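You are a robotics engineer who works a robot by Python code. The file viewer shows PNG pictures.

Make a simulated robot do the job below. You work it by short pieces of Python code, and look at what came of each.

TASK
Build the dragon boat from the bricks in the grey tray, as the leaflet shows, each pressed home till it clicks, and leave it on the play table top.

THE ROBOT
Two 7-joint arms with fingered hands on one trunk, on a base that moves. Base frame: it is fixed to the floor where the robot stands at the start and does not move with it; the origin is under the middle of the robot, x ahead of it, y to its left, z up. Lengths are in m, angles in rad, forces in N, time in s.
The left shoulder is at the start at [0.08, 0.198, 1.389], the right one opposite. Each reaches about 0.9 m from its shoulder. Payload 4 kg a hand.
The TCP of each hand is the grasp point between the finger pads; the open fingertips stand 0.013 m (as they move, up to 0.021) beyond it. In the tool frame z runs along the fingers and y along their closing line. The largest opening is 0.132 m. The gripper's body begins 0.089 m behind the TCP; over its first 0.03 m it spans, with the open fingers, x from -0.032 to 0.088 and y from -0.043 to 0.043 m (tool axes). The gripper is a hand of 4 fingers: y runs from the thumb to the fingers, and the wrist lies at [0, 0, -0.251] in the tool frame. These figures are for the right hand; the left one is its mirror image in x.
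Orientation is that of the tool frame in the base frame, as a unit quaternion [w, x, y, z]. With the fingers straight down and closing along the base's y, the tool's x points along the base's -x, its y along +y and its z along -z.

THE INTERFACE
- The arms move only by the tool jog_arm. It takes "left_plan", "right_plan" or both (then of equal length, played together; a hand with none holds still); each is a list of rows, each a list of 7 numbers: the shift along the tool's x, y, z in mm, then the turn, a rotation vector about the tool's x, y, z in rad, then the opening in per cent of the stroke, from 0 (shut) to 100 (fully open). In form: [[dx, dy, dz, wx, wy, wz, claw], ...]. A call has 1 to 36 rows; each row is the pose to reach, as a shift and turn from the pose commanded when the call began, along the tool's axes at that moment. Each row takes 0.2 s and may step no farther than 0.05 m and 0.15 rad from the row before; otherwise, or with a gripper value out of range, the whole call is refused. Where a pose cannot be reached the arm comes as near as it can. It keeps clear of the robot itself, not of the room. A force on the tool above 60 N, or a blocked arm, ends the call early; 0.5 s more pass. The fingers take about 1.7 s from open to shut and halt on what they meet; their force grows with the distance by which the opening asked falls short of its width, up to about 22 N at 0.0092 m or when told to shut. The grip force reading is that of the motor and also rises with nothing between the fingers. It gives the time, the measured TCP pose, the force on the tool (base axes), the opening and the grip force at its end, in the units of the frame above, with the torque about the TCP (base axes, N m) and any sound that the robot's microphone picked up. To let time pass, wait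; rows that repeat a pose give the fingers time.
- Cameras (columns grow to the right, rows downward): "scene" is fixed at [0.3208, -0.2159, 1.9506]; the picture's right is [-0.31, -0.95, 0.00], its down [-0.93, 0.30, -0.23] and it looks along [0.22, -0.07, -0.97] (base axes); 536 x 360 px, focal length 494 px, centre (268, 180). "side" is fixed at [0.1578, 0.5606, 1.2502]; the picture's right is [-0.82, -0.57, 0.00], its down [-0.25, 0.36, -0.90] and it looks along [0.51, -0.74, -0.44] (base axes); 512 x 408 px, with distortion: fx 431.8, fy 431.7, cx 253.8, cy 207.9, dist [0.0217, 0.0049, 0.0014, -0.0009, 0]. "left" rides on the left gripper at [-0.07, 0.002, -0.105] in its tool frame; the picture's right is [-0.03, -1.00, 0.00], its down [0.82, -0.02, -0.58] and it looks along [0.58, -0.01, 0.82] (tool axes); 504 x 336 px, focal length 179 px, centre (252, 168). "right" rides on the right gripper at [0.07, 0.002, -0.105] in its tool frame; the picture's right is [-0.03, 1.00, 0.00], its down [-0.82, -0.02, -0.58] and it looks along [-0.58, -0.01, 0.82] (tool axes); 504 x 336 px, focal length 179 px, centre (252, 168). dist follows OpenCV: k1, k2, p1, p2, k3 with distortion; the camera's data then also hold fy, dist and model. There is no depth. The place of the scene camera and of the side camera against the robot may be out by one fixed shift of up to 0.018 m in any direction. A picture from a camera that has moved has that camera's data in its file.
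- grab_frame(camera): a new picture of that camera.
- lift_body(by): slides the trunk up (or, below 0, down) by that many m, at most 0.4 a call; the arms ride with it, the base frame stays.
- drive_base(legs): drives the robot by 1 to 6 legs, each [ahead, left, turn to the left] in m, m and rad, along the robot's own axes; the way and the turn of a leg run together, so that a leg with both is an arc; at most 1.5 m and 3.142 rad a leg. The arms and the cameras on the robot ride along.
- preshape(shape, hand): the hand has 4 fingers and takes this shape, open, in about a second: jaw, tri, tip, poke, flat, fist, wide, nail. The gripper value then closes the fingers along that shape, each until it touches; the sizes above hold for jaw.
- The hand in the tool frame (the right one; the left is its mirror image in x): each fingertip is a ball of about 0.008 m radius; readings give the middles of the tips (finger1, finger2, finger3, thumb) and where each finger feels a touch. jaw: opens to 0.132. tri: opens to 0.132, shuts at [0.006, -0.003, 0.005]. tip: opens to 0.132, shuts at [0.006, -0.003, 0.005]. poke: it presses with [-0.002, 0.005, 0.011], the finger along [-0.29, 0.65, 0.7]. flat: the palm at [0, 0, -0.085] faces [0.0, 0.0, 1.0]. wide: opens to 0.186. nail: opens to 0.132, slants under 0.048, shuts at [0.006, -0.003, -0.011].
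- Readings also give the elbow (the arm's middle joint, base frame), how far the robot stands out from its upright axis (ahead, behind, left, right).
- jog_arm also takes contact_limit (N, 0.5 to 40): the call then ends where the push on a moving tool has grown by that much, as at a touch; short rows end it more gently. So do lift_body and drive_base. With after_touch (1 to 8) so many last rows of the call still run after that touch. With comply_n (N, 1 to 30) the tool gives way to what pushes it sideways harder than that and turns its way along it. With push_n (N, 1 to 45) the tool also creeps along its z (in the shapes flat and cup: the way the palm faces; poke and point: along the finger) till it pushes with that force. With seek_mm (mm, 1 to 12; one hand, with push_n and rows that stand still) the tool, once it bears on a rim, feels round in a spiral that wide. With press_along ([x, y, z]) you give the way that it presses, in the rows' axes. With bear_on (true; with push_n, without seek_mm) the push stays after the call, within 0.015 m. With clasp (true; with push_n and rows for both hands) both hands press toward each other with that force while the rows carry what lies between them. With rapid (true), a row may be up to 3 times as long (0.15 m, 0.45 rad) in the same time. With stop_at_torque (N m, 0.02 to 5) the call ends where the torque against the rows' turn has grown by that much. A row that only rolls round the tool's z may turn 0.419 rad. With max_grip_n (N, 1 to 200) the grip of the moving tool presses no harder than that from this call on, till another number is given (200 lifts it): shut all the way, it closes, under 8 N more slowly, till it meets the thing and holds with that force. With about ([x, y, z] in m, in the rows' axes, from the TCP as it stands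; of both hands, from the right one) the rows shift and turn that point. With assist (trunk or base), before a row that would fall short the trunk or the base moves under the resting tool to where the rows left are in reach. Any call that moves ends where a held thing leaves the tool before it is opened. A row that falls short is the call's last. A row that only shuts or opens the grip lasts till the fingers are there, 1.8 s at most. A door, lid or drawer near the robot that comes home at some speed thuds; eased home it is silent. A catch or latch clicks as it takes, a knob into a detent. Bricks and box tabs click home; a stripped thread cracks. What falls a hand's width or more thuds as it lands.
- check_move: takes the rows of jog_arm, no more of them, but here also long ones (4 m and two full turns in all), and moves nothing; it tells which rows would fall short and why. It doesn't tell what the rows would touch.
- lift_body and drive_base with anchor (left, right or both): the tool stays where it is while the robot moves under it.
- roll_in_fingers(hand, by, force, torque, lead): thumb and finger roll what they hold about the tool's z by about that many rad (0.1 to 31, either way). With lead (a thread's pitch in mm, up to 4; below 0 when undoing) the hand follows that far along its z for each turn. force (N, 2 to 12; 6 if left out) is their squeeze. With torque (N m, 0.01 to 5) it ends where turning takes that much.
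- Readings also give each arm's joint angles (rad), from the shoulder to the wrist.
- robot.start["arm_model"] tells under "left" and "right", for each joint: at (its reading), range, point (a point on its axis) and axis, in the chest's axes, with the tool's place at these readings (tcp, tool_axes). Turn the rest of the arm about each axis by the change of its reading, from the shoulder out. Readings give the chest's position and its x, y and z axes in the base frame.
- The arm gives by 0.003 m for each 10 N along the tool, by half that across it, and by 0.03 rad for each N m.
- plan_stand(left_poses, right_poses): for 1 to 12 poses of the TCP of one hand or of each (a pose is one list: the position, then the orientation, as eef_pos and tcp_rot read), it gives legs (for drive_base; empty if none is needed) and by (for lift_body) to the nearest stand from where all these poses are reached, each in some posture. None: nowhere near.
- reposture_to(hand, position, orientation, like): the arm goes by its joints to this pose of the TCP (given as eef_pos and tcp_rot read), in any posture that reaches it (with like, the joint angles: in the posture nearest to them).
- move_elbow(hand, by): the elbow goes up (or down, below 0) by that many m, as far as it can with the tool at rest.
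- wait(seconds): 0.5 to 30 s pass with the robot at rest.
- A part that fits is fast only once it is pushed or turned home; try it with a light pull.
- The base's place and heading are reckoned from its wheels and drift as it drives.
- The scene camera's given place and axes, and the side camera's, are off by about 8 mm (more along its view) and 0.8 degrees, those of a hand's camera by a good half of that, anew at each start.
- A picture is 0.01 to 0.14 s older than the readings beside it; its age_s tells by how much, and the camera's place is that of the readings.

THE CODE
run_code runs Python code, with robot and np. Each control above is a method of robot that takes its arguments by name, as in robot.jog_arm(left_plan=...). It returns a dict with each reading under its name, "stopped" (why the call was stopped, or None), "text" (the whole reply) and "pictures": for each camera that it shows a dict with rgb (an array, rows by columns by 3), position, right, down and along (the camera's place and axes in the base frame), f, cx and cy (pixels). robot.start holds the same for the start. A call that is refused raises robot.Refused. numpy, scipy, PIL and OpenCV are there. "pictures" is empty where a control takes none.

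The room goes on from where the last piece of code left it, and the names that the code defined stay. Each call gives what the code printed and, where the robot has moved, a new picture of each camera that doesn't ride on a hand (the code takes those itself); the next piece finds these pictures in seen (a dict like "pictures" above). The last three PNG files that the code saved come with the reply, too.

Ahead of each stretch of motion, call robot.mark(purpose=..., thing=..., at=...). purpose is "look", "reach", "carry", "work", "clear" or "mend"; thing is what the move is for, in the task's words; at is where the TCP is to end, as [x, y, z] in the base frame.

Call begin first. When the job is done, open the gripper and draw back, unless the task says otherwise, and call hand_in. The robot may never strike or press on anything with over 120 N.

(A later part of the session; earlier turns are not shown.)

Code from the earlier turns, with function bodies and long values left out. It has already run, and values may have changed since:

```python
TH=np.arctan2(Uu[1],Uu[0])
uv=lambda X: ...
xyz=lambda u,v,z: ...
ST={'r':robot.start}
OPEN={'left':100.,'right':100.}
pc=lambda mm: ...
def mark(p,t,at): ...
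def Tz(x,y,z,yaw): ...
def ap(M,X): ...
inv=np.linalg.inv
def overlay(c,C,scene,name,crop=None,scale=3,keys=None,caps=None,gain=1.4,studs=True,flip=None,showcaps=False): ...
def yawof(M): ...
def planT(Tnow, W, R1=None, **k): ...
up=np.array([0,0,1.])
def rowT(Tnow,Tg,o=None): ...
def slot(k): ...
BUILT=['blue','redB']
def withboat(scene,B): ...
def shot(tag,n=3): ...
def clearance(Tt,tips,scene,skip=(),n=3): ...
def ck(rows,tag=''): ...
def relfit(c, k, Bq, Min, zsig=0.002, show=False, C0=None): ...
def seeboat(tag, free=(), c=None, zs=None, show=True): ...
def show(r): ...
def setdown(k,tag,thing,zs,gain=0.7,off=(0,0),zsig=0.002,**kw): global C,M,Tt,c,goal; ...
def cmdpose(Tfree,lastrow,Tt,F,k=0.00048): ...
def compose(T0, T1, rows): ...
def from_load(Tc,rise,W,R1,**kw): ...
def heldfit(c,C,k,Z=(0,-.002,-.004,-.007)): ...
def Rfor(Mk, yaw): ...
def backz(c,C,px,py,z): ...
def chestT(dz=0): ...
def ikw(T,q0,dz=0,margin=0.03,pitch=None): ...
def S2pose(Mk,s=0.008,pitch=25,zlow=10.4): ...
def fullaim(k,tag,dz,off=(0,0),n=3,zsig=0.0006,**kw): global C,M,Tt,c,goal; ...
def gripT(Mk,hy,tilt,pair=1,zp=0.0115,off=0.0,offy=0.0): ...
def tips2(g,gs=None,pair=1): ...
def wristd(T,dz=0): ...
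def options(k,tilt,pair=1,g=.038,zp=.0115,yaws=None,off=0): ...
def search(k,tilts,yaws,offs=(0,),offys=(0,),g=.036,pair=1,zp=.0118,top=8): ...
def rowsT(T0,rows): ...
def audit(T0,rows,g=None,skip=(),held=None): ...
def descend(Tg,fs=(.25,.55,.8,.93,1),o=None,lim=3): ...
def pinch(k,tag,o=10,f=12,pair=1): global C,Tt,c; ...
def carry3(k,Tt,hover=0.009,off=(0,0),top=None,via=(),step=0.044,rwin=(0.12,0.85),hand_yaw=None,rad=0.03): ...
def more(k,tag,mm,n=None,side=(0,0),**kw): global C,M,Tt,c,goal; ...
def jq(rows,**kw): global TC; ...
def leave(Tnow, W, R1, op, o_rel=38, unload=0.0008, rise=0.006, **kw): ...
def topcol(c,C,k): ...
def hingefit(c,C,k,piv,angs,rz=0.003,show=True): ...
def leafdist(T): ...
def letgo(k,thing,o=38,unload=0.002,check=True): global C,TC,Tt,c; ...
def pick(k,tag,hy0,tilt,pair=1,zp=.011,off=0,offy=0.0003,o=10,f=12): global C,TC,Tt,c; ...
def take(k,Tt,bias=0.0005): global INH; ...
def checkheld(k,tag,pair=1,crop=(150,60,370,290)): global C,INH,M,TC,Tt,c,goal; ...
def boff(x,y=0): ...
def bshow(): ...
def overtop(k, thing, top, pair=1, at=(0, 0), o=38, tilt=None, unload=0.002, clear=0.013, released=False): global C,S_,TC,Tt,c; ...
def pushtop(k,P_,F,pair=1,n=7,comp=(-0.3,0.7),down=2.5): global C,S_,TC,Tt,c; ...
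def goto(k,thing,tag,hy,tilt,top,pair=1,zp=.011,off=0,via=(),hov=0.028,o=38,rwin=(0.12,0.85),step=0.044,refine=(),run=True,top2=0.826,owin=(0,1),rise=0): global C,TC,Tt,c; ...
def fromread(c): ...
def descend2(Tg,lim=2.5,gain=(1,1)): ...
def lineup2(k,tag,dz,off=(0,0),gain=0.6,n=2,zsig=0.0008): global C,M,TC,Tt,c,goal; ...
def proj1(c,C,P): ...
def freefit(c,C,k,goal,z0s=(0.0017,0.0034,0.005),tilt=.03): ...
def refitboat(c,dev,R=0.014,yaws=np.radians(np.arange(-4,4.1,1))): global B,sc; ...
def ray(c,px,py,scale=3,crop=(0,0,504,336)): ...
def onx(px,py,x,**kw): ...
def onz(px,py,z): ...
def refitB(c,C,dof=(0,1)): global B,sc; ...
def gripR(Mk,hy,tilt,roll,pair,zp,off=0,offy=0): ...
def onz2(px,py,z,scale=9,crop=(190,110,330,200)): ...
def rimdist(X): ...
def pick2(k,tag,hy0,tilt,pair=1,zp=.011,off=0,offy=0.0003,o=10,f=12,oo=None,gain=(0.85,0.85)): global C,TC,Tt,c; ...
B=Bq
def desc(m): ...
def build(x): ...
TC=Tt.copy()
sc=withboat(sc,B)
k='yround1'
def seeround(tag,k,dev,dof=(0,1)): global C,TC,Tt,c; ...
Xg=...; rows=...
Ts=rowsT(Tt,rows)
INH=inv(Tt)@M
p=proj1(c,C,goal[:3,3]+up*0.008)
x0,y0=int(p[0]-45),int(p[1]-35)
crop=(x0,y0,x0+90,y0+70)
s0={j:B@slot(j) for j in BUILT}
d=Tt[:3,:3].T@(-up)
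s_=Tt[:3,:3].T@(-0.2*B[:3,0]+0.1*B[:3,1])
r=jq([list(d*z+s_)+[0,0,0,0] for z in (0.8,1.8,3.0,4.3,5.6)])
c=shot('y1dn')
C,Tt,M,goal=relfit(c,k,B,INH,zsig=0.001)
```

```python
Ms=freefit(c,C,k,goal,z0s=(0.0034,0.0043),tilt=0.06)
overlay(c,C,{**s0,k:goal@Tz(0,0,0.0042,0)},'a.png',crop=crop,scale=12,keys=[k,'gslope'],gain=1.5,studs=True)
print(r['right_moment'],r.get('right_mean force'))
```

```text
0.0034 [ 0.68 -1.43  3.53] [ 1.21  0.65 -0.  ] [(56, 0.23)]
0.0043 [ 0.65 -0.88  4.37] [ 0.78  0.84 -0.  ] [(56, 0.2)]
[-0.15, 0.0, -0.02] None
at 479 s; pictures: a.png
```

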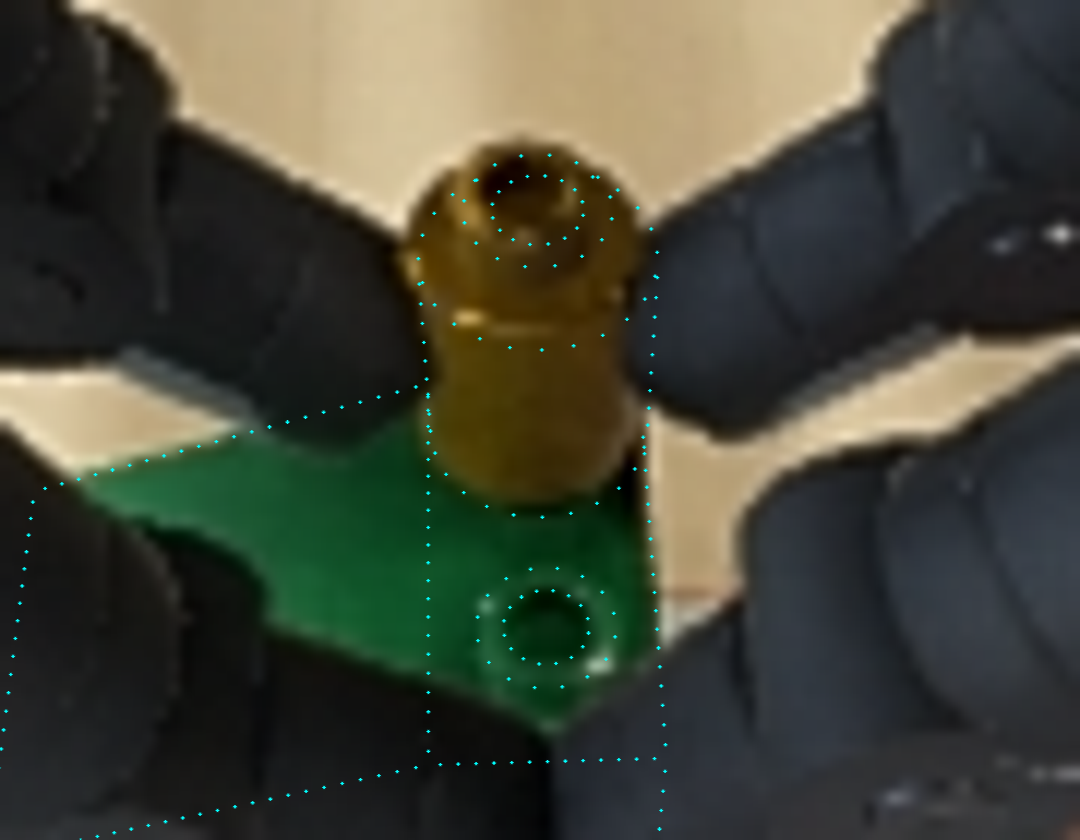

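```python
print(np.round(B[:3,:3].T@(TC[:3,3]-Tt[:3,3])*1000,2))
s_=Tt[:3,:3].T@(-0.3*B[:3,0]+0.4*B[:3,1])
r=jq([list(d*z+s_*g)+[0,0,0,0] for z,g in ((-2.5,0),(-4.8,1))])
c=shot('y1up'); C,Tt,M,goal=relfit(c,k,B,INH,zsig=0.0005); bshow(); Ms=freefit(c,C,k,goal,z0s=(0.0043,0.0052),tilt=0.06)
overlay(c,C,{**s0,k:goal@Tz(0,0,0.005,0)},'a.png',crop=crop,scale=12,keys=[k,'gslope'],gain=1.5,studs=True)
```

```text
[-0.68  0.43 -3.82]
gap 0.0038 grip 8.5 F [0.1, -0.2, -0.8] z 107.8 None []
  tips [[0.0175, 0.005, 0.0039], [-0.0185, 0.0132, 0.005], [-0.018, -0.0138, 0.0054], [0.0181, -0.0061, 0.0041]]
  touch [None, [-0.0185, 0.0065, 0.0044], [-0.0191, -0.0074, 0.0046], None]
y1up tool in boat [ 72.32  11.06 111.58] dev [-0.7 -2.3  0.4] {'blue': (290, 0.38), 'redC': (21, 0.18), 'redA': (40, 0.19), 'orangeR': (233, 0.23), 'orangeL': (229, 0.26), 'red22': (39, 0.24), 'green2': (47, 0.17), 'white1': (188, 0.22), 'white2': (101, 0.21), 'brown': (37, 0.15), 'black2': (28, 0.24), 'tile': (10, 0.06), 'black1': (27, 0.22), 'green1': (90, 0.18), 'yslope': (218, 0.17), 'yellow': (20, 0.31), 'gslope': (44, 0.18), 'yround1': (63, 0.2)}
   slip [ 0.08 -0.04  0.01] [-0.03 -0.02  0.02]
   vs goal [0.03 0.12 4.93] [-0.32 -0.02 -0.  ]
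   in boat axes: off [0.13 0.02 4.93] turn [-0.15  0.28 -0.  ]
0.0043 [ 0.12 -0.37  4.36] [-0.01  0.35  0.  ] [(61, 0.2)]
0.0052 [0.1  0.16 5.2 ] [-0.42  0.38  0.  ] [(64, 0.21)]
at 480 s; pictures: scene, side, a.png
```

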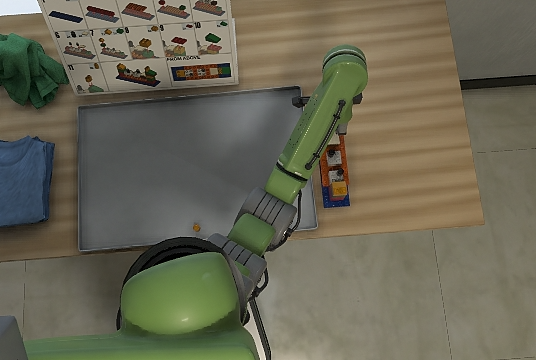

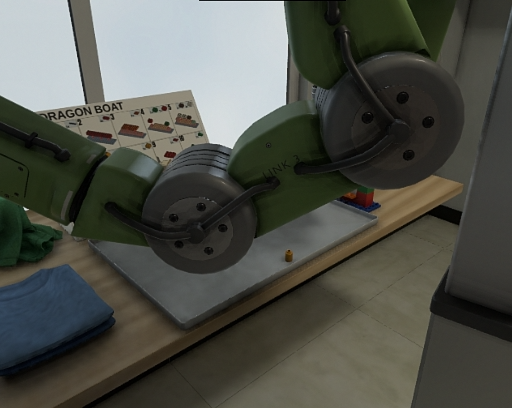

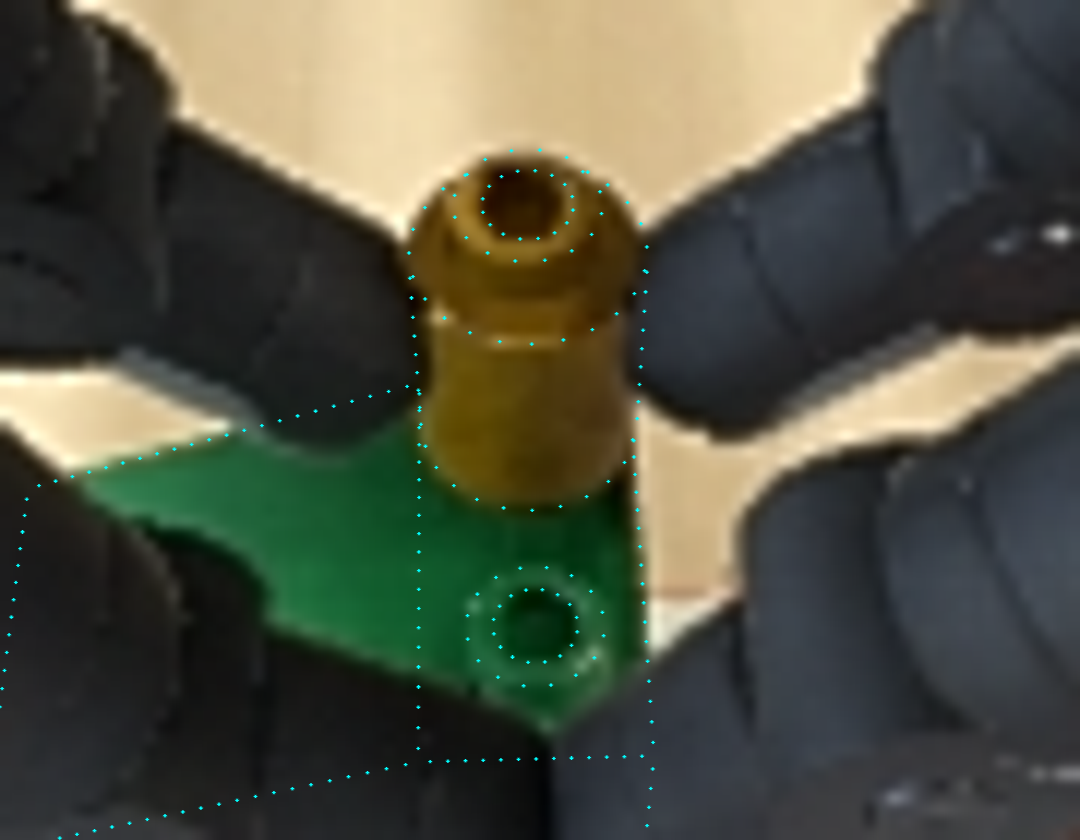

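```python
d=Tt[:3,:3].T@(-up); s_=Tt[:3,:3].T@(-0.4*B[:3,0]+0.35*B[:3,1])
r=jq([list(d*z+s_)+[0,0,0,0] for z in (0.5,1.3,2.3,3.3)])
c=shot('y1dn2'); C,Tt,M,goal=relfit(c,k,B,INH,zsig=0.0007); bshow()
```

```text
gap 0.0038 grip 9.0 F [-0.5, 0.8, 3.6] z 106.5 None []
  tips [[0.0175, 0.005, 0.0039], [-0.0185, 0.0132, 0.005], [-0.018, -0.0138, 0.0054], [0.0181, -0.0061, 0.0041]]
  touch [None, [-0.0194, 0.0075, 0.0055], [-0.0193, -0.0077, 0.0053], None]
y1dn2 tool in boat [ 72.32  11.46 109.93] dev [ 0.  -2.5 -0. ] {'blue': (290, 0.4), 'redC': (24, 0.19), 'redA': (41, 0.25), 'orangeR': (238, 0.26), 'orangeL': (233, 0.21), 'red22': (41, 0.27), 'green2': (39, 0.1), 'white1': (179, 0.2), 'white2': (101, 0.21), 'brown': (32, 0.12), 'black2': (25, 0.26), 'tile': (6, 0.11), 'black1': (23, 0.27), 'green1': (89, 0.12), 'yslope': (224, 0.18), 'yellow': (9, 0.25), 'gslope': (41, 0.23), 'yround1': (63, 0.23)}
   slip [ 0.39 -0.14  0.07] [-0.02  0.07  0.01]
   vs goal [0.   0.19 3.35] [-0.26 -0.02 -0.  ]
   in boat axes: off [0.17 0.07 3.35] turn [-0.12  0.23 -0.  ]
at 481 s; pictures: scene, side
```

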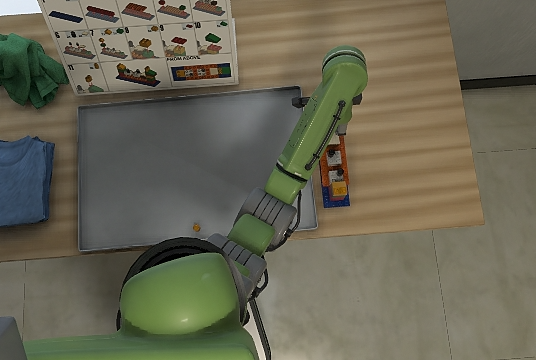

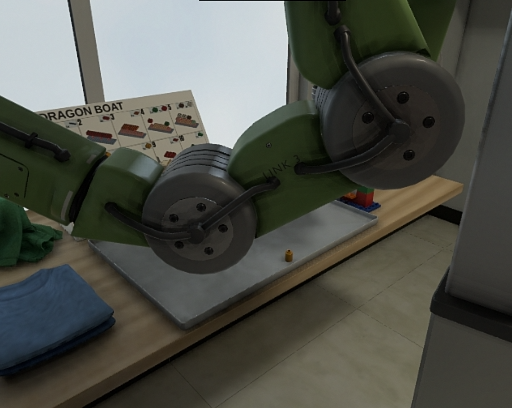

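```python
r=jq([list(d*z)+[0,0,0,0] for z in (1.4,2.8,4.2,5.4,6.4)])
c=shot('y1dn3'); C,Tt,M,goal=relfit(c,k,B,INH,zsig=0.0015); bshow()
```

```text
gap 0.0038 grip 8.7 F [-1.4, 2.3, 7.2] z 101.9 None ['heard: click']
  tips [[0.0175, 0.005, 0.0039], [-0.0181, 0.0118, 0.0049], [-0.0185, -0.0146, 0.0051], [0.0181, -0.0061, 0.0041]]
  touch [None, [-0.0194, 0.0073, 0.0055], [-0.0194, -0.0076, 0.0057], None]
y1dn3 tool in boat [ 72.1   11.5  106.01] dev [-0.5 -3.5  0.3] {'blue': (340, 0.32), 'redC': (23, 0.18), 'redA': (42, 0.22), 'orangeR': (240, 0.24), 'orangeL': (225, 0.19), 'red22': (46, 0.22), 'green2': (27, 0.24), 'white1': (181, 0.22), 'white2': (101, 0.27), 'brown': (25, 0.11), 'black2': (26, 0.25), 'tile': (4, 0.07), 'black1': (22, 0.2), 'green1': (94, 0.16), 'yslope': (230, 0.19), 'gslope': (37, 0.2), 'yround1': (61, 0.3)}
   slip [ 0.21 -0.17  0.63] [-0.02  0.08  0.  ]
   vs goal [-0.22 -0.03  0.09] [-0.24 -0.33 -0.  ]
   in boat axes: off [-0.11  0.19  0.09] turn [-0.4   0.09 -0.  ]
at 482 s; pictures: scene, side
```

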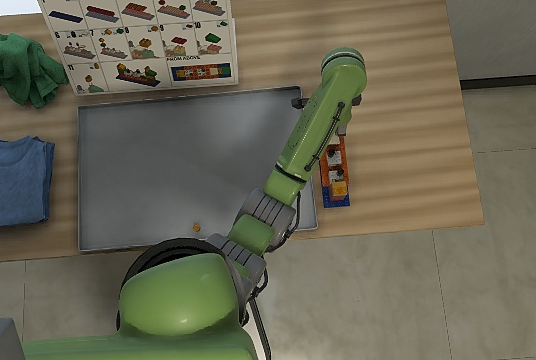

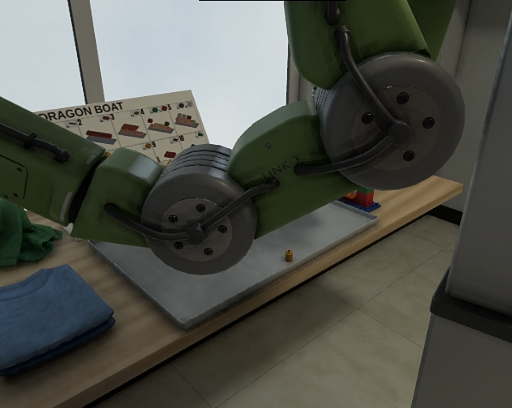

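```python
BUILT.append('yround1'); sc=withboat(sc,B)
S_=letgo('yround1','yellow round brick',o=22,unload=0.0006)
k='yround2'; print(uv(sc[k][:3,3]))
for pair,yaw,tilt in ((1,0,0),(1,-20,0),(1,-30,0),(1,-40,0),(1,-50,0),(1,-30,8),(-1,0,0),(-1,0,-10)):
    T=gripT(sc[k],TH+np.radians(yaw),tilt,pair,.0125)
    for dz in (.06,.10):
        q,e=ikw(Tz(0,0,.03,0)@T,np.array([0,-.3,.3,1.7,2.3,2.3,1.3]),dz)
        print('pick',pair,yaw,tilt,dz,clearance(T,tips2(.022),sc,skip=(k,),n=1),np.round(q,2),round(e,3),round(wristd(Tz(0,0,.03,0)@T,dz),3))
```

```text
gap 0.0227 grip 0.0 F [-0.4, 0.8, 1.1] z 102.5 None []
  tips [[0.0181, 0.0193, 0.005], [-0.0177, 0.0196, 0.0052], [-0.0177, -0.0188, 0.0051], [0.0179, -0.0191, 0.0052]]
  touch None
yround1_free tool in boat [ 72.07  11.37 106.96] dev [-0.1 -2.9  0.6] {'blue': (307, 0.34), 'redC': (26, 0.18), 'redA': (42, 0.19), 'orangeR': (234, 0.24), 'orangeL': (245, 0.2), 'red22': (45, 0.28), 'green2': (45, 0.09), 'white1': (183, 0.2), 'white2': (90, 0.2), 'brown': (41, 0.13), 'black2': (20, 0.21), 'tile': (33, 0.24), 'black1': (18, 0.31), 'green1': (87, 0.15), 'yslope': (228, 0.17), 'yellow': (39, 0.27), 'redplate': (32, 0.16), 'gslope': (102, 0.17), 'yround1': (78, 0.16)}
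   yround1 vs slot [0.01 0.51 0.41] [-0.02 -0.23  0.06]
[0.5408 0.0213 0.7646]
pick 1 0 0 0.06 [('rim', 17.6)] [-0.12 -0.57  0.29  1.99  2.41  2.12  1.17] 0.0 0.369
pick 1 0 0 0.1 [('rim', 17.6)] [-0.12 -0.52  0.22  1.9   2.51  1.94  1.26] 0.0 0.403
pick 1 -20 0 0.06 [('rim', 11.1)] [-0.09 -0.56  0.26  2.01  2.41  2.12  1.49] 0.0 0.367
pick 1 -20 0 0.1 [('rim', 11.1)] [-0.09 -0.52  0.2   1.91  2.51  1.94  1.59] 0.0 0.401
pick 1 -30 0 0.06 [('rim', 7.6)] [-0.08 -0.56  0.25  2.02  2.41  2.12  1.65] 0.0 0.366
pick 1 -30 0 0.1 [('rim', 7.6)] [-0.08 -0.53  0.19  1.92  2.51  1.94  1.75] 0.0 0.4
pick 1 -40 0 0.06 [('rim', 4.6)] [-0.07 -0.56  0.24  2.03  2.42  2.12  1.82] 0.0 0.365
pick 1 -40 0 0.1 [('rim', 4.6)] [-0.07 -0.53  0.19  1.93  2.51  1.93  1.92] 0.0 0.399
pick 1 -50 0 0.06 [('rim', 2.1)] [-0.06 -0.56  0.23  2.05  2.42  2.11  1.99] 0.0 0.363
pick 1 -50 0 0.1 [('rim', 2.1)] [-0.06 -0.53  0.18  1.94  2.52  1.93  2.09] 0.0 0.398
pick 1 -30 8 0.06 [('rim', 6.8)] [-0.23 -0.62  0.22  2.09  2.39  1.96  1.88] 0.0 0.354
pick 1 -30 8 0.1 [('rim', 6.8)] [-0.23 -0.58  0.17  1.98  2.47  1.79  1.97] 0.0 0.389
pick -1 0 0 0.06 [('rim', -3.9)] [-0.19 -0.66  0.26  2.07  2.45  2.06  1.27] 0.0 0.351
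pick -1 0 0 0.1 [('rim', -3.9)] [-0.19 -0.62  0.2   1.97  2.54  1.89  1.36] 0.0 0.387
pick -1 0 -10 0.06 [('rim', -1.9)] [-0.11 -0.58  0.37  1.92  2.3   2.39  0.99] 0.0 0.374
pick -1 0 -10 0.1 [('rim', -1.9)] [-0.11 -0.52  0.26  1.85  2.42  2.19  1.12] 0.0 0.408
at 483 s; pictures: scene, side
```

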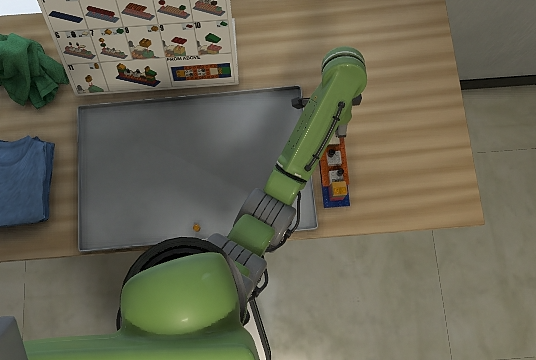

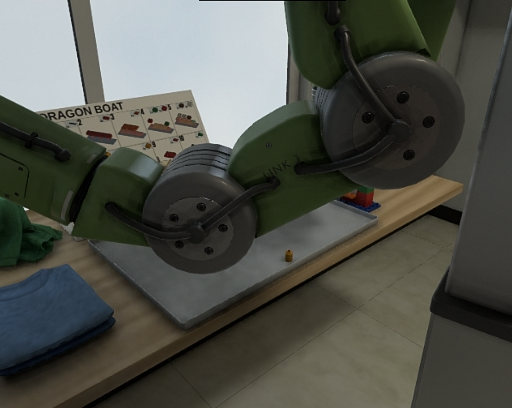

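```python
mark('clear','yellow round brick',Tt[:3,3]+up*0.10)
r=robot.lift_body(by=0.10); ST['r']=r; show(r); print(r['chest position'],r['right_joint angles'])
c=shot('trunkup'); c,C,Tt,S_=seeboat('trunkup',['yround1'],c=c,zs=(0,0.0015)); TC=Tt.copy()
overlay(c,C,sc,'a.png',crop=(100,40,400,280),scale=4)
hy=TH+np.radians(-35); Tg=gripT(sc[k],hy,5,1,.0125); X=Tg[:3,3]+up*0.026
rows=planT(TC,[xyz(0.69,-0.17,0.915),[X[0],X[1],X[2]+0.02],X],Tg[:3,:3],op=pc(23),rwin=(0.0,0.85),owin=(0,0.7),rad=0.05,step=0.044)
audit(TC,rows); ck(rows+[rowT(TC,Tg)],'grip'); print([round(float(wristd(T)),3) for T in rowsT(TC,rows)])
```

```text
gap 0.0228 grip 0.1 F [-0.2, -0.2, 0.0] z 202.0 None []
  tips [[0.0181, 0.0193, 0.005], [-0.0177, 0.0196, 0.0052], [-0.0177, -0.0188, 0.0051], [0.0179, -0.0191, 0.0052]]
  touch None
[0.2721, 0.0774, 1.4081] [0.831, 0.269, 0.309, 1.421, 2.037, 2.641, 1.442]
trunkup tool in boat [ 72.62  11.79 206.19] dev [-0.4 -2.2  0.2] {'blue': (213, 0.32), 'redC': (21, 0.22), 'redA': (28, 0.12), 'orangeR': (97, 0.23), 'orangeL': (96, 0.26), 'red22': (29, 0.23), 'green2': (32, 0.1), 'white1': (84, 0.18), 'white2': (89, 0.27), 'brown': (38, 0.24), 'black2': (42, 0.22), 'tile': (64, 0.28), 'black1': (42, 0.16), 'green1': (55, 0.13), 'yslope': (115, 0.14), 'yellow': (34, 0.3), 'redplate': (50, 0.4), 'gslope': (87, 0.18), 'yround1': (42, 0.11)}
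   yround1 vs slot [0.05 0.78 1.55] [-0.12 -0.13  0.06]
13 rows; min wrist dist 0.371 clear ['-', '-', '-', '-', '-', '-', '-', '-', '-', '-', '-', 18.7, 12.3] ('yround2', 12.3)
 every row is in reach
grip every row is in reach
[0.494, 0.479, 0.46, 0.439, 0.421, 0.404, 0.389, 0.378, 0.372, 0.371, 0.376, 0.387, 0.394]
at 485 s; pictures: scene, side, a.png
```

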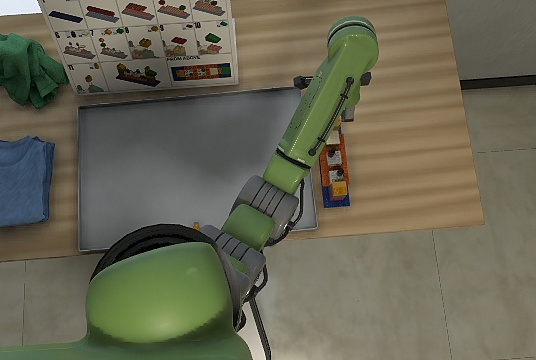

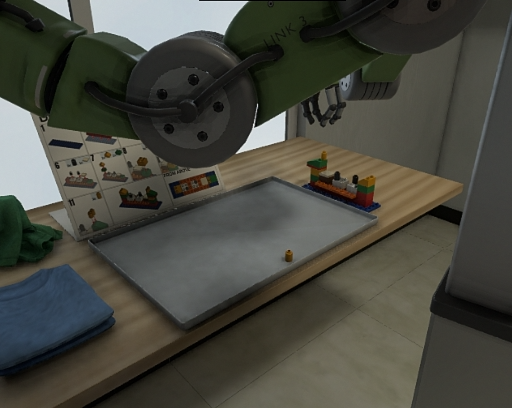

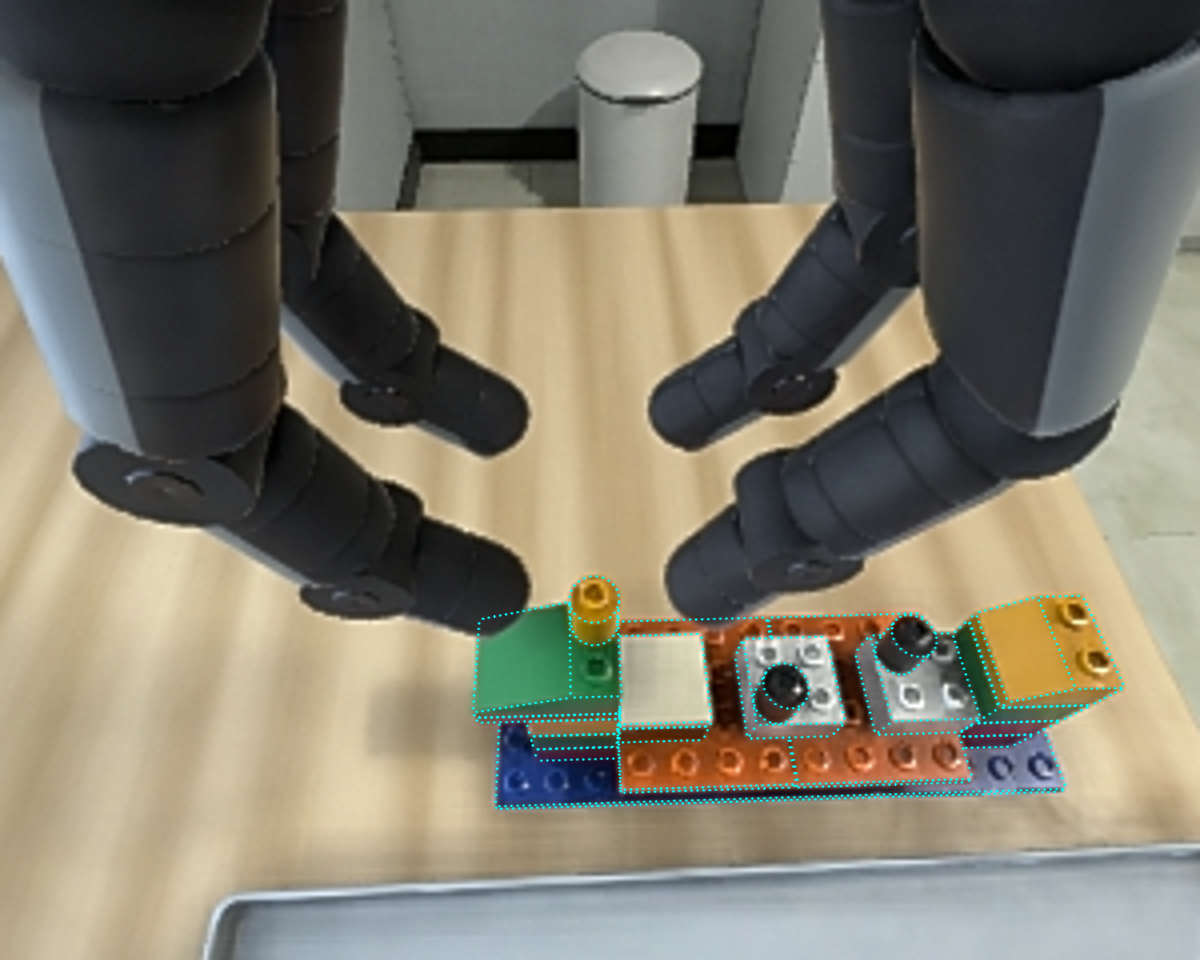

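```python
mark('reach','yellow round brick',Tg[:3,3]); r=jq(rows); print(r['right_joint angles'],r['chest position'])
DV=(0.0005,-0.001,-0.0004)
seeround('y2hov',k,DV)
```

```text
gap 0.0228 grip 0.1 F [0.4, 0.8, 0.4] z 45.6 None []
  tips [[0.0181, 0.0193, 0.005], [-0.0177, 0.0196, 0.0052], [-0.0177, -0.0188, 0.0051], [0.0179, -0.0191, 0.0052]]
  touch None
[-0.169, -0.494, 0.04, 2.035, 2.485, 1.85, 1.977] [0.2707, 0.0792, 1.4072]
yround2 moved [-0.06 -0.42  0.  ] [ 0.  0. -0.]
{(0, 'yround2'): (76, np.float64(0.16358541764666784))} over floor 45.5 in tool [21.71 -3.32 43.8 ]
at 488 s; pictures: scene, side, a.png
```

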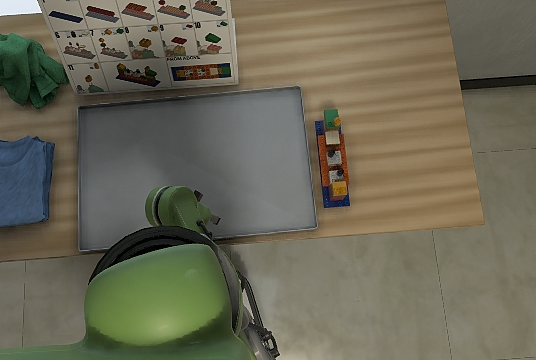

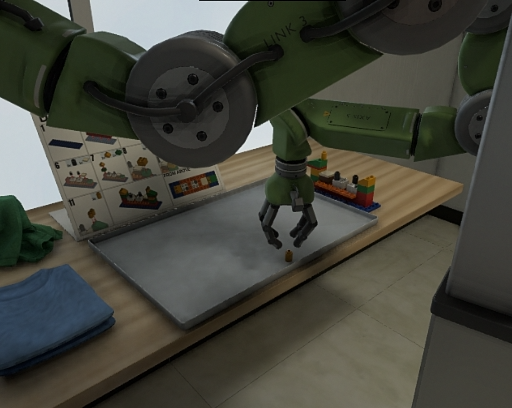

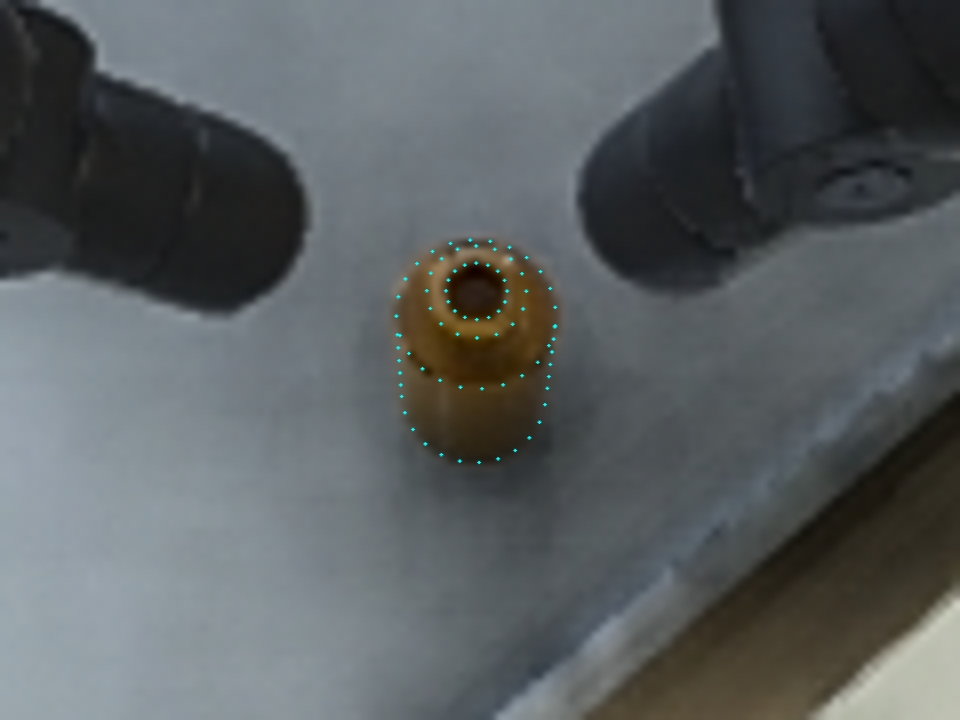

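```python
Tg=gripT(sc[k],hy,5,1,.0125,0,0.0001)
r=descend2(Tg,lim=3,gain=(0.85,0.88))
seeround('y2low',k,DV)
print('round axis at the pinch height, in tool',np.round(ap(inv(Tt),sc[k][:3,3]+up*0.0125)*1000,2))
```

```text
gap 0.0228 grip 0.0 F [0.1, -0.5, -0.3] z 18.3 None []
  tips [[0.0181, 0.0193, 0.005], [-0.0177, 0.0196, 0.0052], [-0.0177, -0.0188, 0.0051], [0.0179, -0.0191, 0.0052]]
  touch None
yround2 moved [-0.22  0.32  0.  ] [ 0.  0. -0.]
{(0, 'yround2'): (82, np.float64(0.16092754777795695))} over floor 18.0 in tool [19.78 -0.21 16.25]
round axis at the pinch height, in tool [18.64 -0.25  3.8 ]
at 490 s; pictures: scene, side, a.png
```

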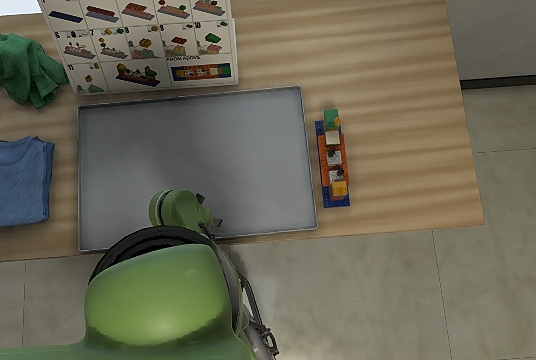

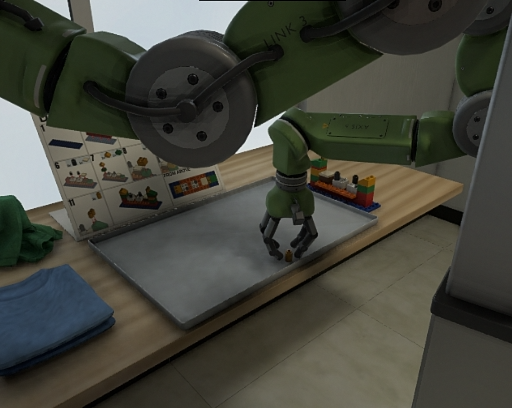

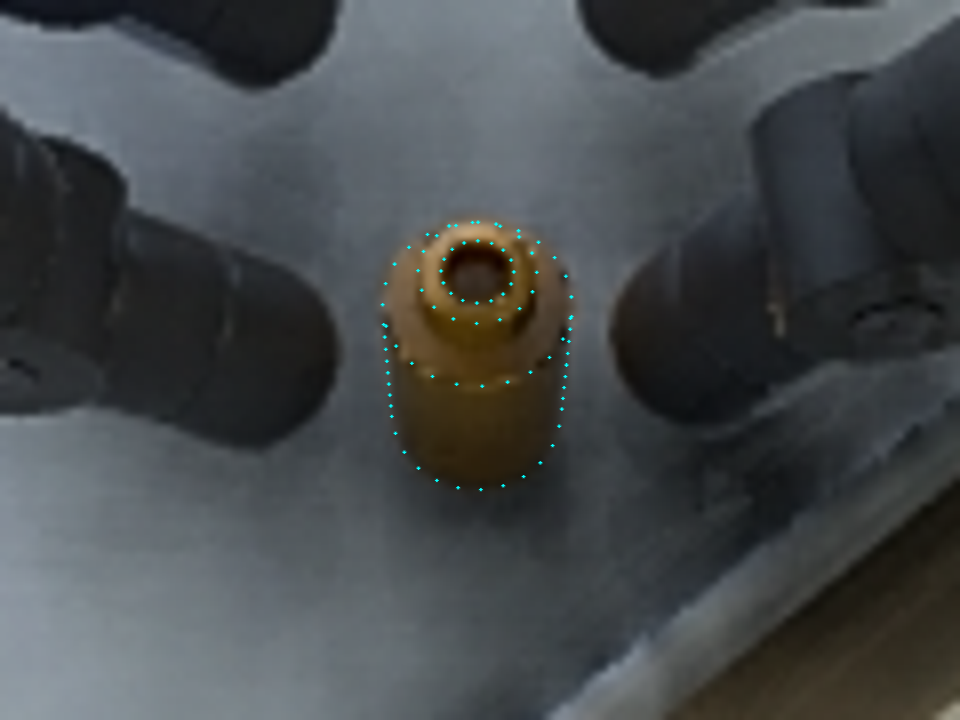

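```python
r=jq([[0.4,0,0,0,0,0,OPEN['right']],[0.4,0,0,0,0,0,0],[0.4,0,0,0,0,0,0]],max_grip_n=9)
seeround('y2grip',k,DV)
print('round axis at the pinch height, in tool',np.round(ap(inv(Tt),sc[k][:3,3]+up*0.0113)*1000,2))
```

```text
gap 0.0072 grip 8.9 F [-0.2, 0.1, 0.4] z 18.4 None []
  tips [[0.0184, 0.0132, 0.0047], [-0.0181, 0.0064, 0.0045], [-0.0178, -0.005, 0.0055], [0.0187, -0.013, 0.0047]]
  touch [[0.0174, 0.0079, 0.0056], None, None, [0.0184, -0.0063, 0.0045]]
yround2 moved [0.92 0.08 0.  ] [ 0.  0. -0.]
{(0, 'yround2'): (60, np.float64(0.1799903991152021))} over floor 18.1 in tool [19.36  0.68 16.39]
round axis at the pinch height, in tool [18.32  0.65  5.14]
at 491 s; pictures: scene, side, a.png
```

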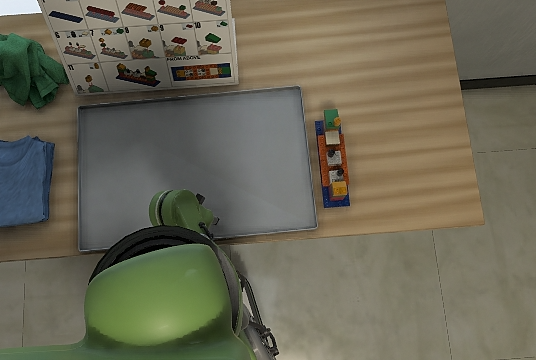

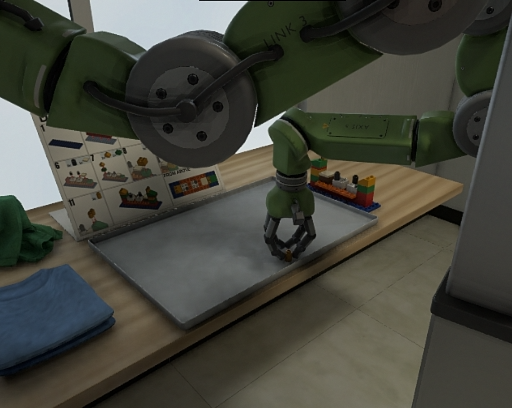

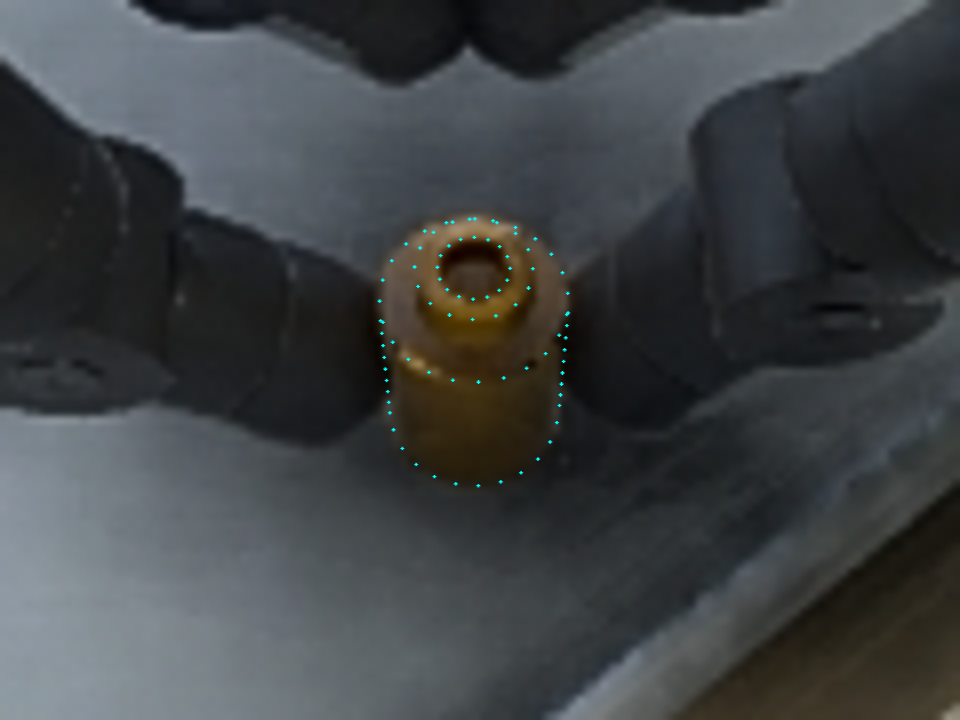

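```python
take(k,Tt)
top=B[2,3]+0.0896+0.033+0.018
rows,Xg=carry3(k,Tt,hover=0.024,off=(0,0.0025),hand_yaw=yawof(B)-np.radians(90),step=0.044,top=top,via=[xyz(0.66,-0.08,0.858),xyz(0.735,-0.22,0)],rwin=(0.12,0.85))
audit(Tt,rows,g=0.0); Ts=rowsT(Tt,rows); print([round(float(wristd(T)),3) for T in Ts]); print(np.round([(inv(B)@T@INH)[:3,3]*1000 for T in Ts[-7:]],1))
```

```text
INH [19.36  0.68 16.39]
top 0.902 hand yaw -91.8
under ['-', '-', '-', '-', '-', '-', '-', '-', '-', '-', '-', 86, 26, 20]
14 rows; min wrist dist 0.382 clear [13.8, '-', '-', '-', '-', '-', '-', '-', '-', '-', '-', 15.9, 15.4, 10.3] ('yround1', 10.3)
 every row is in reach
[0.412, 0.393, 0.382, 0.389, 0.402, 0.415, 0.427, 0.442, 0.461, 0.481, 0.5, 0.517, 0.529, 0.534]
[[ 24.5 182.5 103.9]
 [ 46.7 147.9 115.1]
 [ 62.4 109.4 122. ]
 [ 67.5  69.3 122.5]
 [ 70.3  35.8 122.5]
 [ 71.8  13.8 119.7]
 [ 72.   10.5 113.6]]
at 491 s; pictures: scene, side
```

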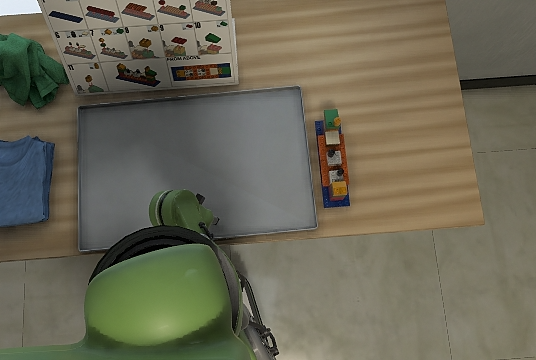

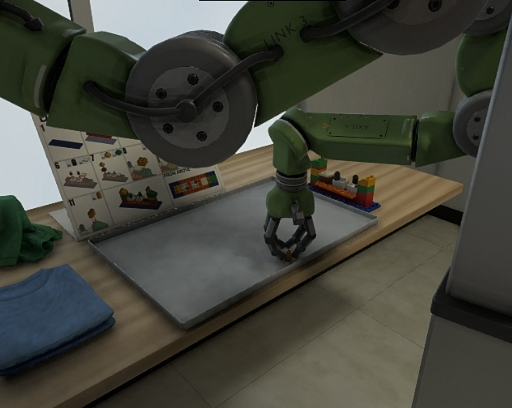

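```python
mark('carry','yellow round brick',Xg); r=jq(rows); print(r['right_joint angles'])
c=shot('y2over'); C,Tt,M,goal=relfit(c,k,B,INH,zsig=0.0005); TC=Tt.copy(); bshow()
overlay(c,C,{**sc,k:M},'a.png',crop=(180,50,330,200),scale=6,studs=True)
```

```text
gap 0.007 grip 9.0 F [-0.5, 0.3, -0.3] z 127.0 None []
  tips [[0.0182, 0.0133, 0.0049], [-0.0185, 0.0063, 0.0034], [-0.0173, -0.0056, 0.0048], [0.0187, -0.013, 0.0047]]
  touch [[0.0179, 0.0084, 0.0049], None, None, [0.0178, -0.0079, 0.0053]]
[0.838, 0.297, 0.14, 1.356, 2.311, 2.168, 1.775]
y2over tool in boat [ 68.91  -9.94 130.67] dev [-1.1 -3.  -0.1] {'blue': (337, 0.4), 'redC': (24, 0.14), 'redA': (42, 0.17), 'orangeR': (279, 0.23), 'orangeL': (265, 0.21), 'red22': (40, 0.17), 'green2': (47, 0.14), 'white1': (208, 0.22), 'white2': (219, 0.23), 'brown': (56, 0.12), 'black2': (74, 0.24), 'tile': (72, 0.24), 'black1': (73, 0.29), 'green1': (88, 0.09), 'yslope': (226, 0.17), 'yellow': (53, 0.24), 'redplate': (74, 0.26), 'gslope': (120, 0.16), 'yround1': (10, 0.18), 'yround2': (60, 0.29)}
   slip [-0.13 -0.26  0.07] [ 0.15 -0.   -0.01]
   vs goal [-1.95 -1.77 23.11] [ 0.32  0.05 -0.  ]
   in boat axes: off [-2.62 -0.24 23.11] turn [ 0.28 -0.15 -0.  ]
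at 495 s; pictures: scene, side, a.png
```

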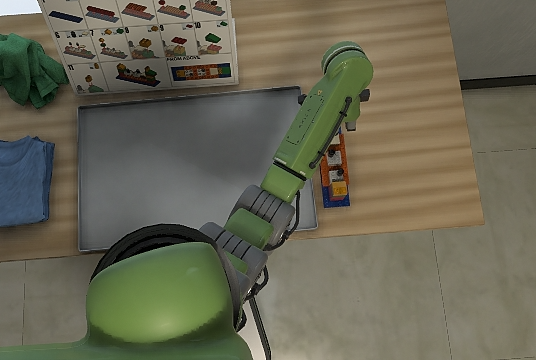

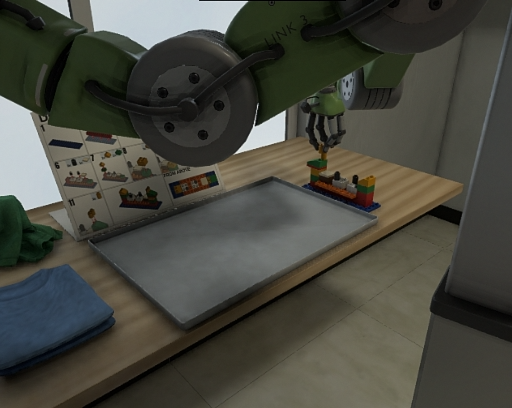

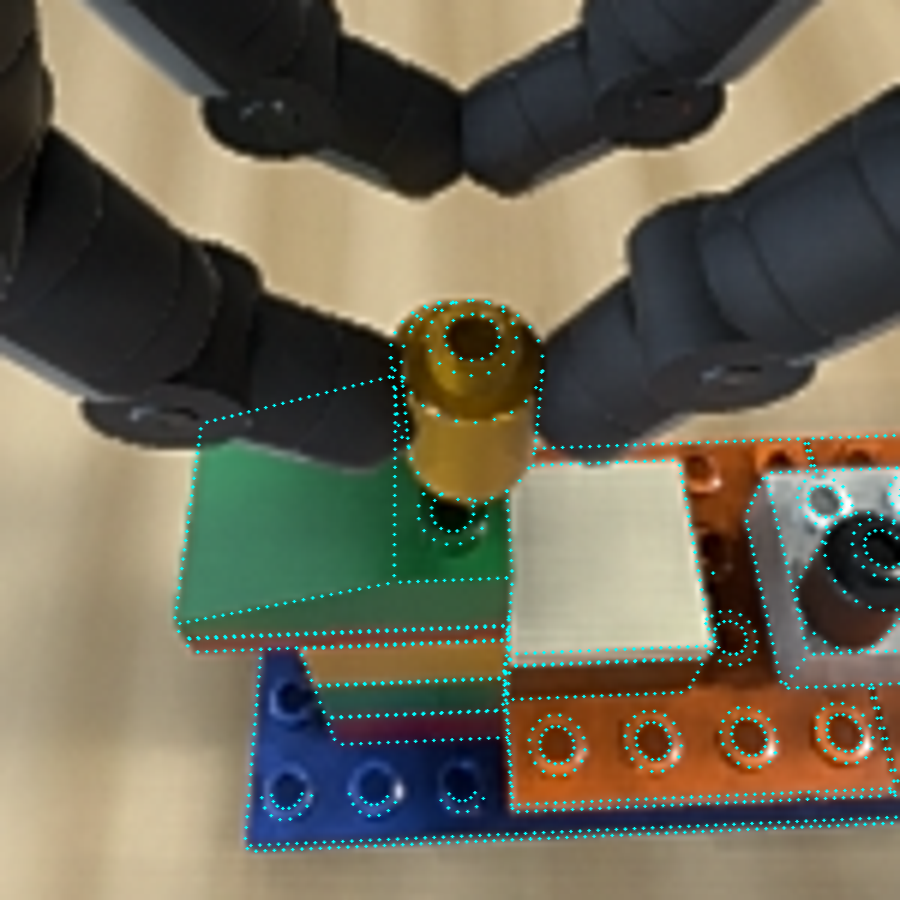

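```python
INH=inv(Tt)@M
d=Tt[:3,:3].T@(-up); s_=Tt[:3,:3].T@(2.0*B[:3,0]+0.9*B[:3,1])
r=jq([list(d*z+s_*g)+[0,0,0,0] for z,g in ((0.8,.7),(3,1),(8,1),(13,1),(16,1),(17.2,1))],contact_limit=3)
c=shot('y2line'); C,Tt,M,goal=relfit(c,k,B,INH,zsig=0.0004); TC=Tt.copy(); bshow()
overlay(c,C,{**sc,k:M},'a.png',crop=(205,95,295,170),scale=11,studs=True,keys=[k,'gslope','yround1'])
```

```text
gap 0.007 grip 9.1 F [-0.1, 1.2, -0.8] z 109.4 None []
  tips [[0.0182, 0.0133, 0.0049], [-0.0185, 0.0063, 0.0034], [-0.0173, -0.0056, 0.0048], [0.0187, -0.013, 0.0047]]
  touch [[0.0183, 0.0075, 0.0044], None, None, [0.0185, -0.0082, 0.0053]]
y2line tool in boat [ 70.69  -7.84 114.34] dev [-0.1 -2.3  0.8] {'blue': (491, 0.33), 'redC': (20, 0.18), 'redA': (43, 0.14), 'orangeR': (280, 0.22), 'orangeL': (272, 0.21), 'red22': (41, 0.21), 'green2': (51, 0.14), 'white1': (206, 0.22), 'white2': (215, 0.22), 'brown': (58, 0.13), 'black2': (74, 0.29), 'tile': (70, 0.28), 'black1': (76, 0.24), 'green1': (97, 0.12), 'yslope': (238, 0.18), 'yellow': (56, 0.25), 'redplate': (78, 0.2), 'gslope': (104, 0.14), 'yround1': (61, 0.21), 'yround2': (56, 0.22)}
   slip [-0.1   0.21  0.04] [0.13 0.01 0.  ]
   vs goal [-1.9   1.18  6.81] [ 0.41  0.1  -0.  ]
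   in boat axes: off [-0.81  2.09  6.81] turn [ 0.39 -0.17 -0.  ]
at 497 s; pictures: scene, side, a.png
```

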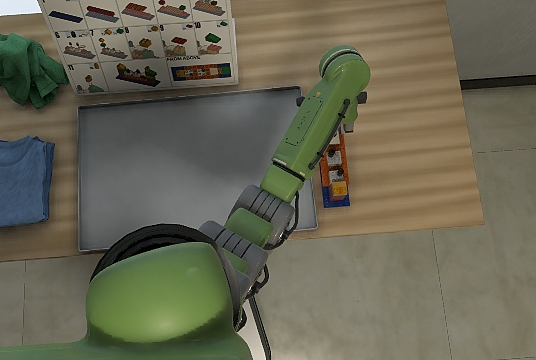

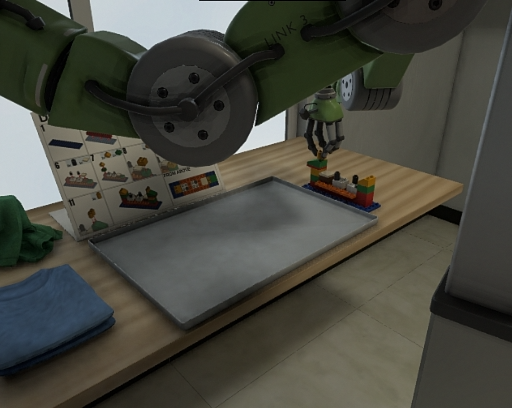

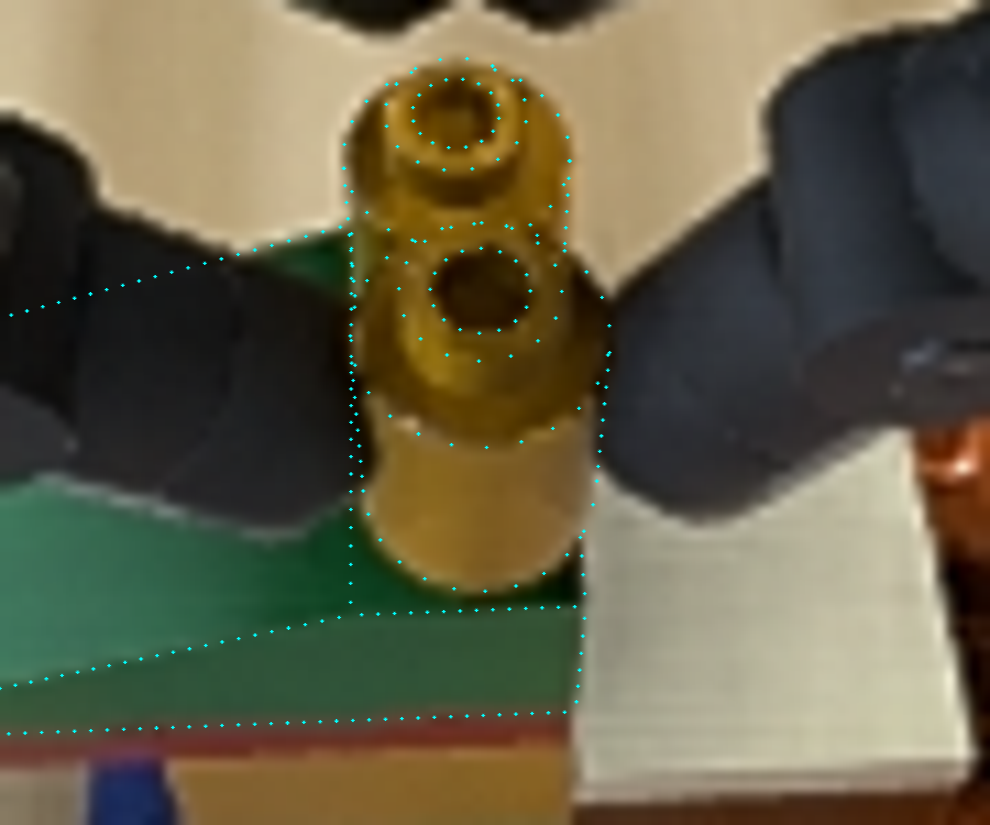

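```python
d_,w_=lineup2(k,'y2line2',0.0053,gain=0.65,zsig=0.0004,n=2)
```

```text
move in boat [ 0.55 -1.21  0.  ] 1.47
gap 0.007 grip 8.9 F [-0.6, 0.2, -0.2] z 107.8 None []
  tips [[0.0182, 0.0133, 0.0049], [-0.0185, 0.0063, 0.0034], [-0.0173, -0.0056, 0.0048], [0.0187, -0.013, 0.0047]]
  touch [[0.017, 0.0071, 0.0047], None, None, [0.0176, -0.0075, 0.0055]]
y2line2 tool in boat [ 71.11  -8.81 113.24] dev [-0.2 -2.7  0.7] {'blue': (498, 0.33), 'redC': (23, 0.13), 'redA': (44, 0.19), 'orangeR': (287, 0.22), 'orangeL': (266, 0.22), 'red22': (44, 0.19), 'green2': (52, 0.17), 'white1': (207, 0.24), 'white2': (223, 0.22), 'brown': (59, 0.13), 'black2': (74, 0.23), 'tile': (72, 0.22), 'black1': (75, 0.19), 'green1': (100, 0.13), 'yslope': (239, 0.16), 'yellow': (57, 0.28), 'redplate': (80, 0.16), 'gslope': (108, 0.18), 'yround1': (62, 0.21), 'yround2': (59, 0.23)}
   slip [-0.17  0.21  0.03] [ 0.11  0.04 -0.  ]
   vs goal [-1.03  0.68  5.7 ] [ 0.45  0.07 -0.  ]
   in boat axes: off [-0.41  1.16  5.7 ] turn [ 0.4  -0.21 -0.  ]
at 497 s; pictures: scene, side
```

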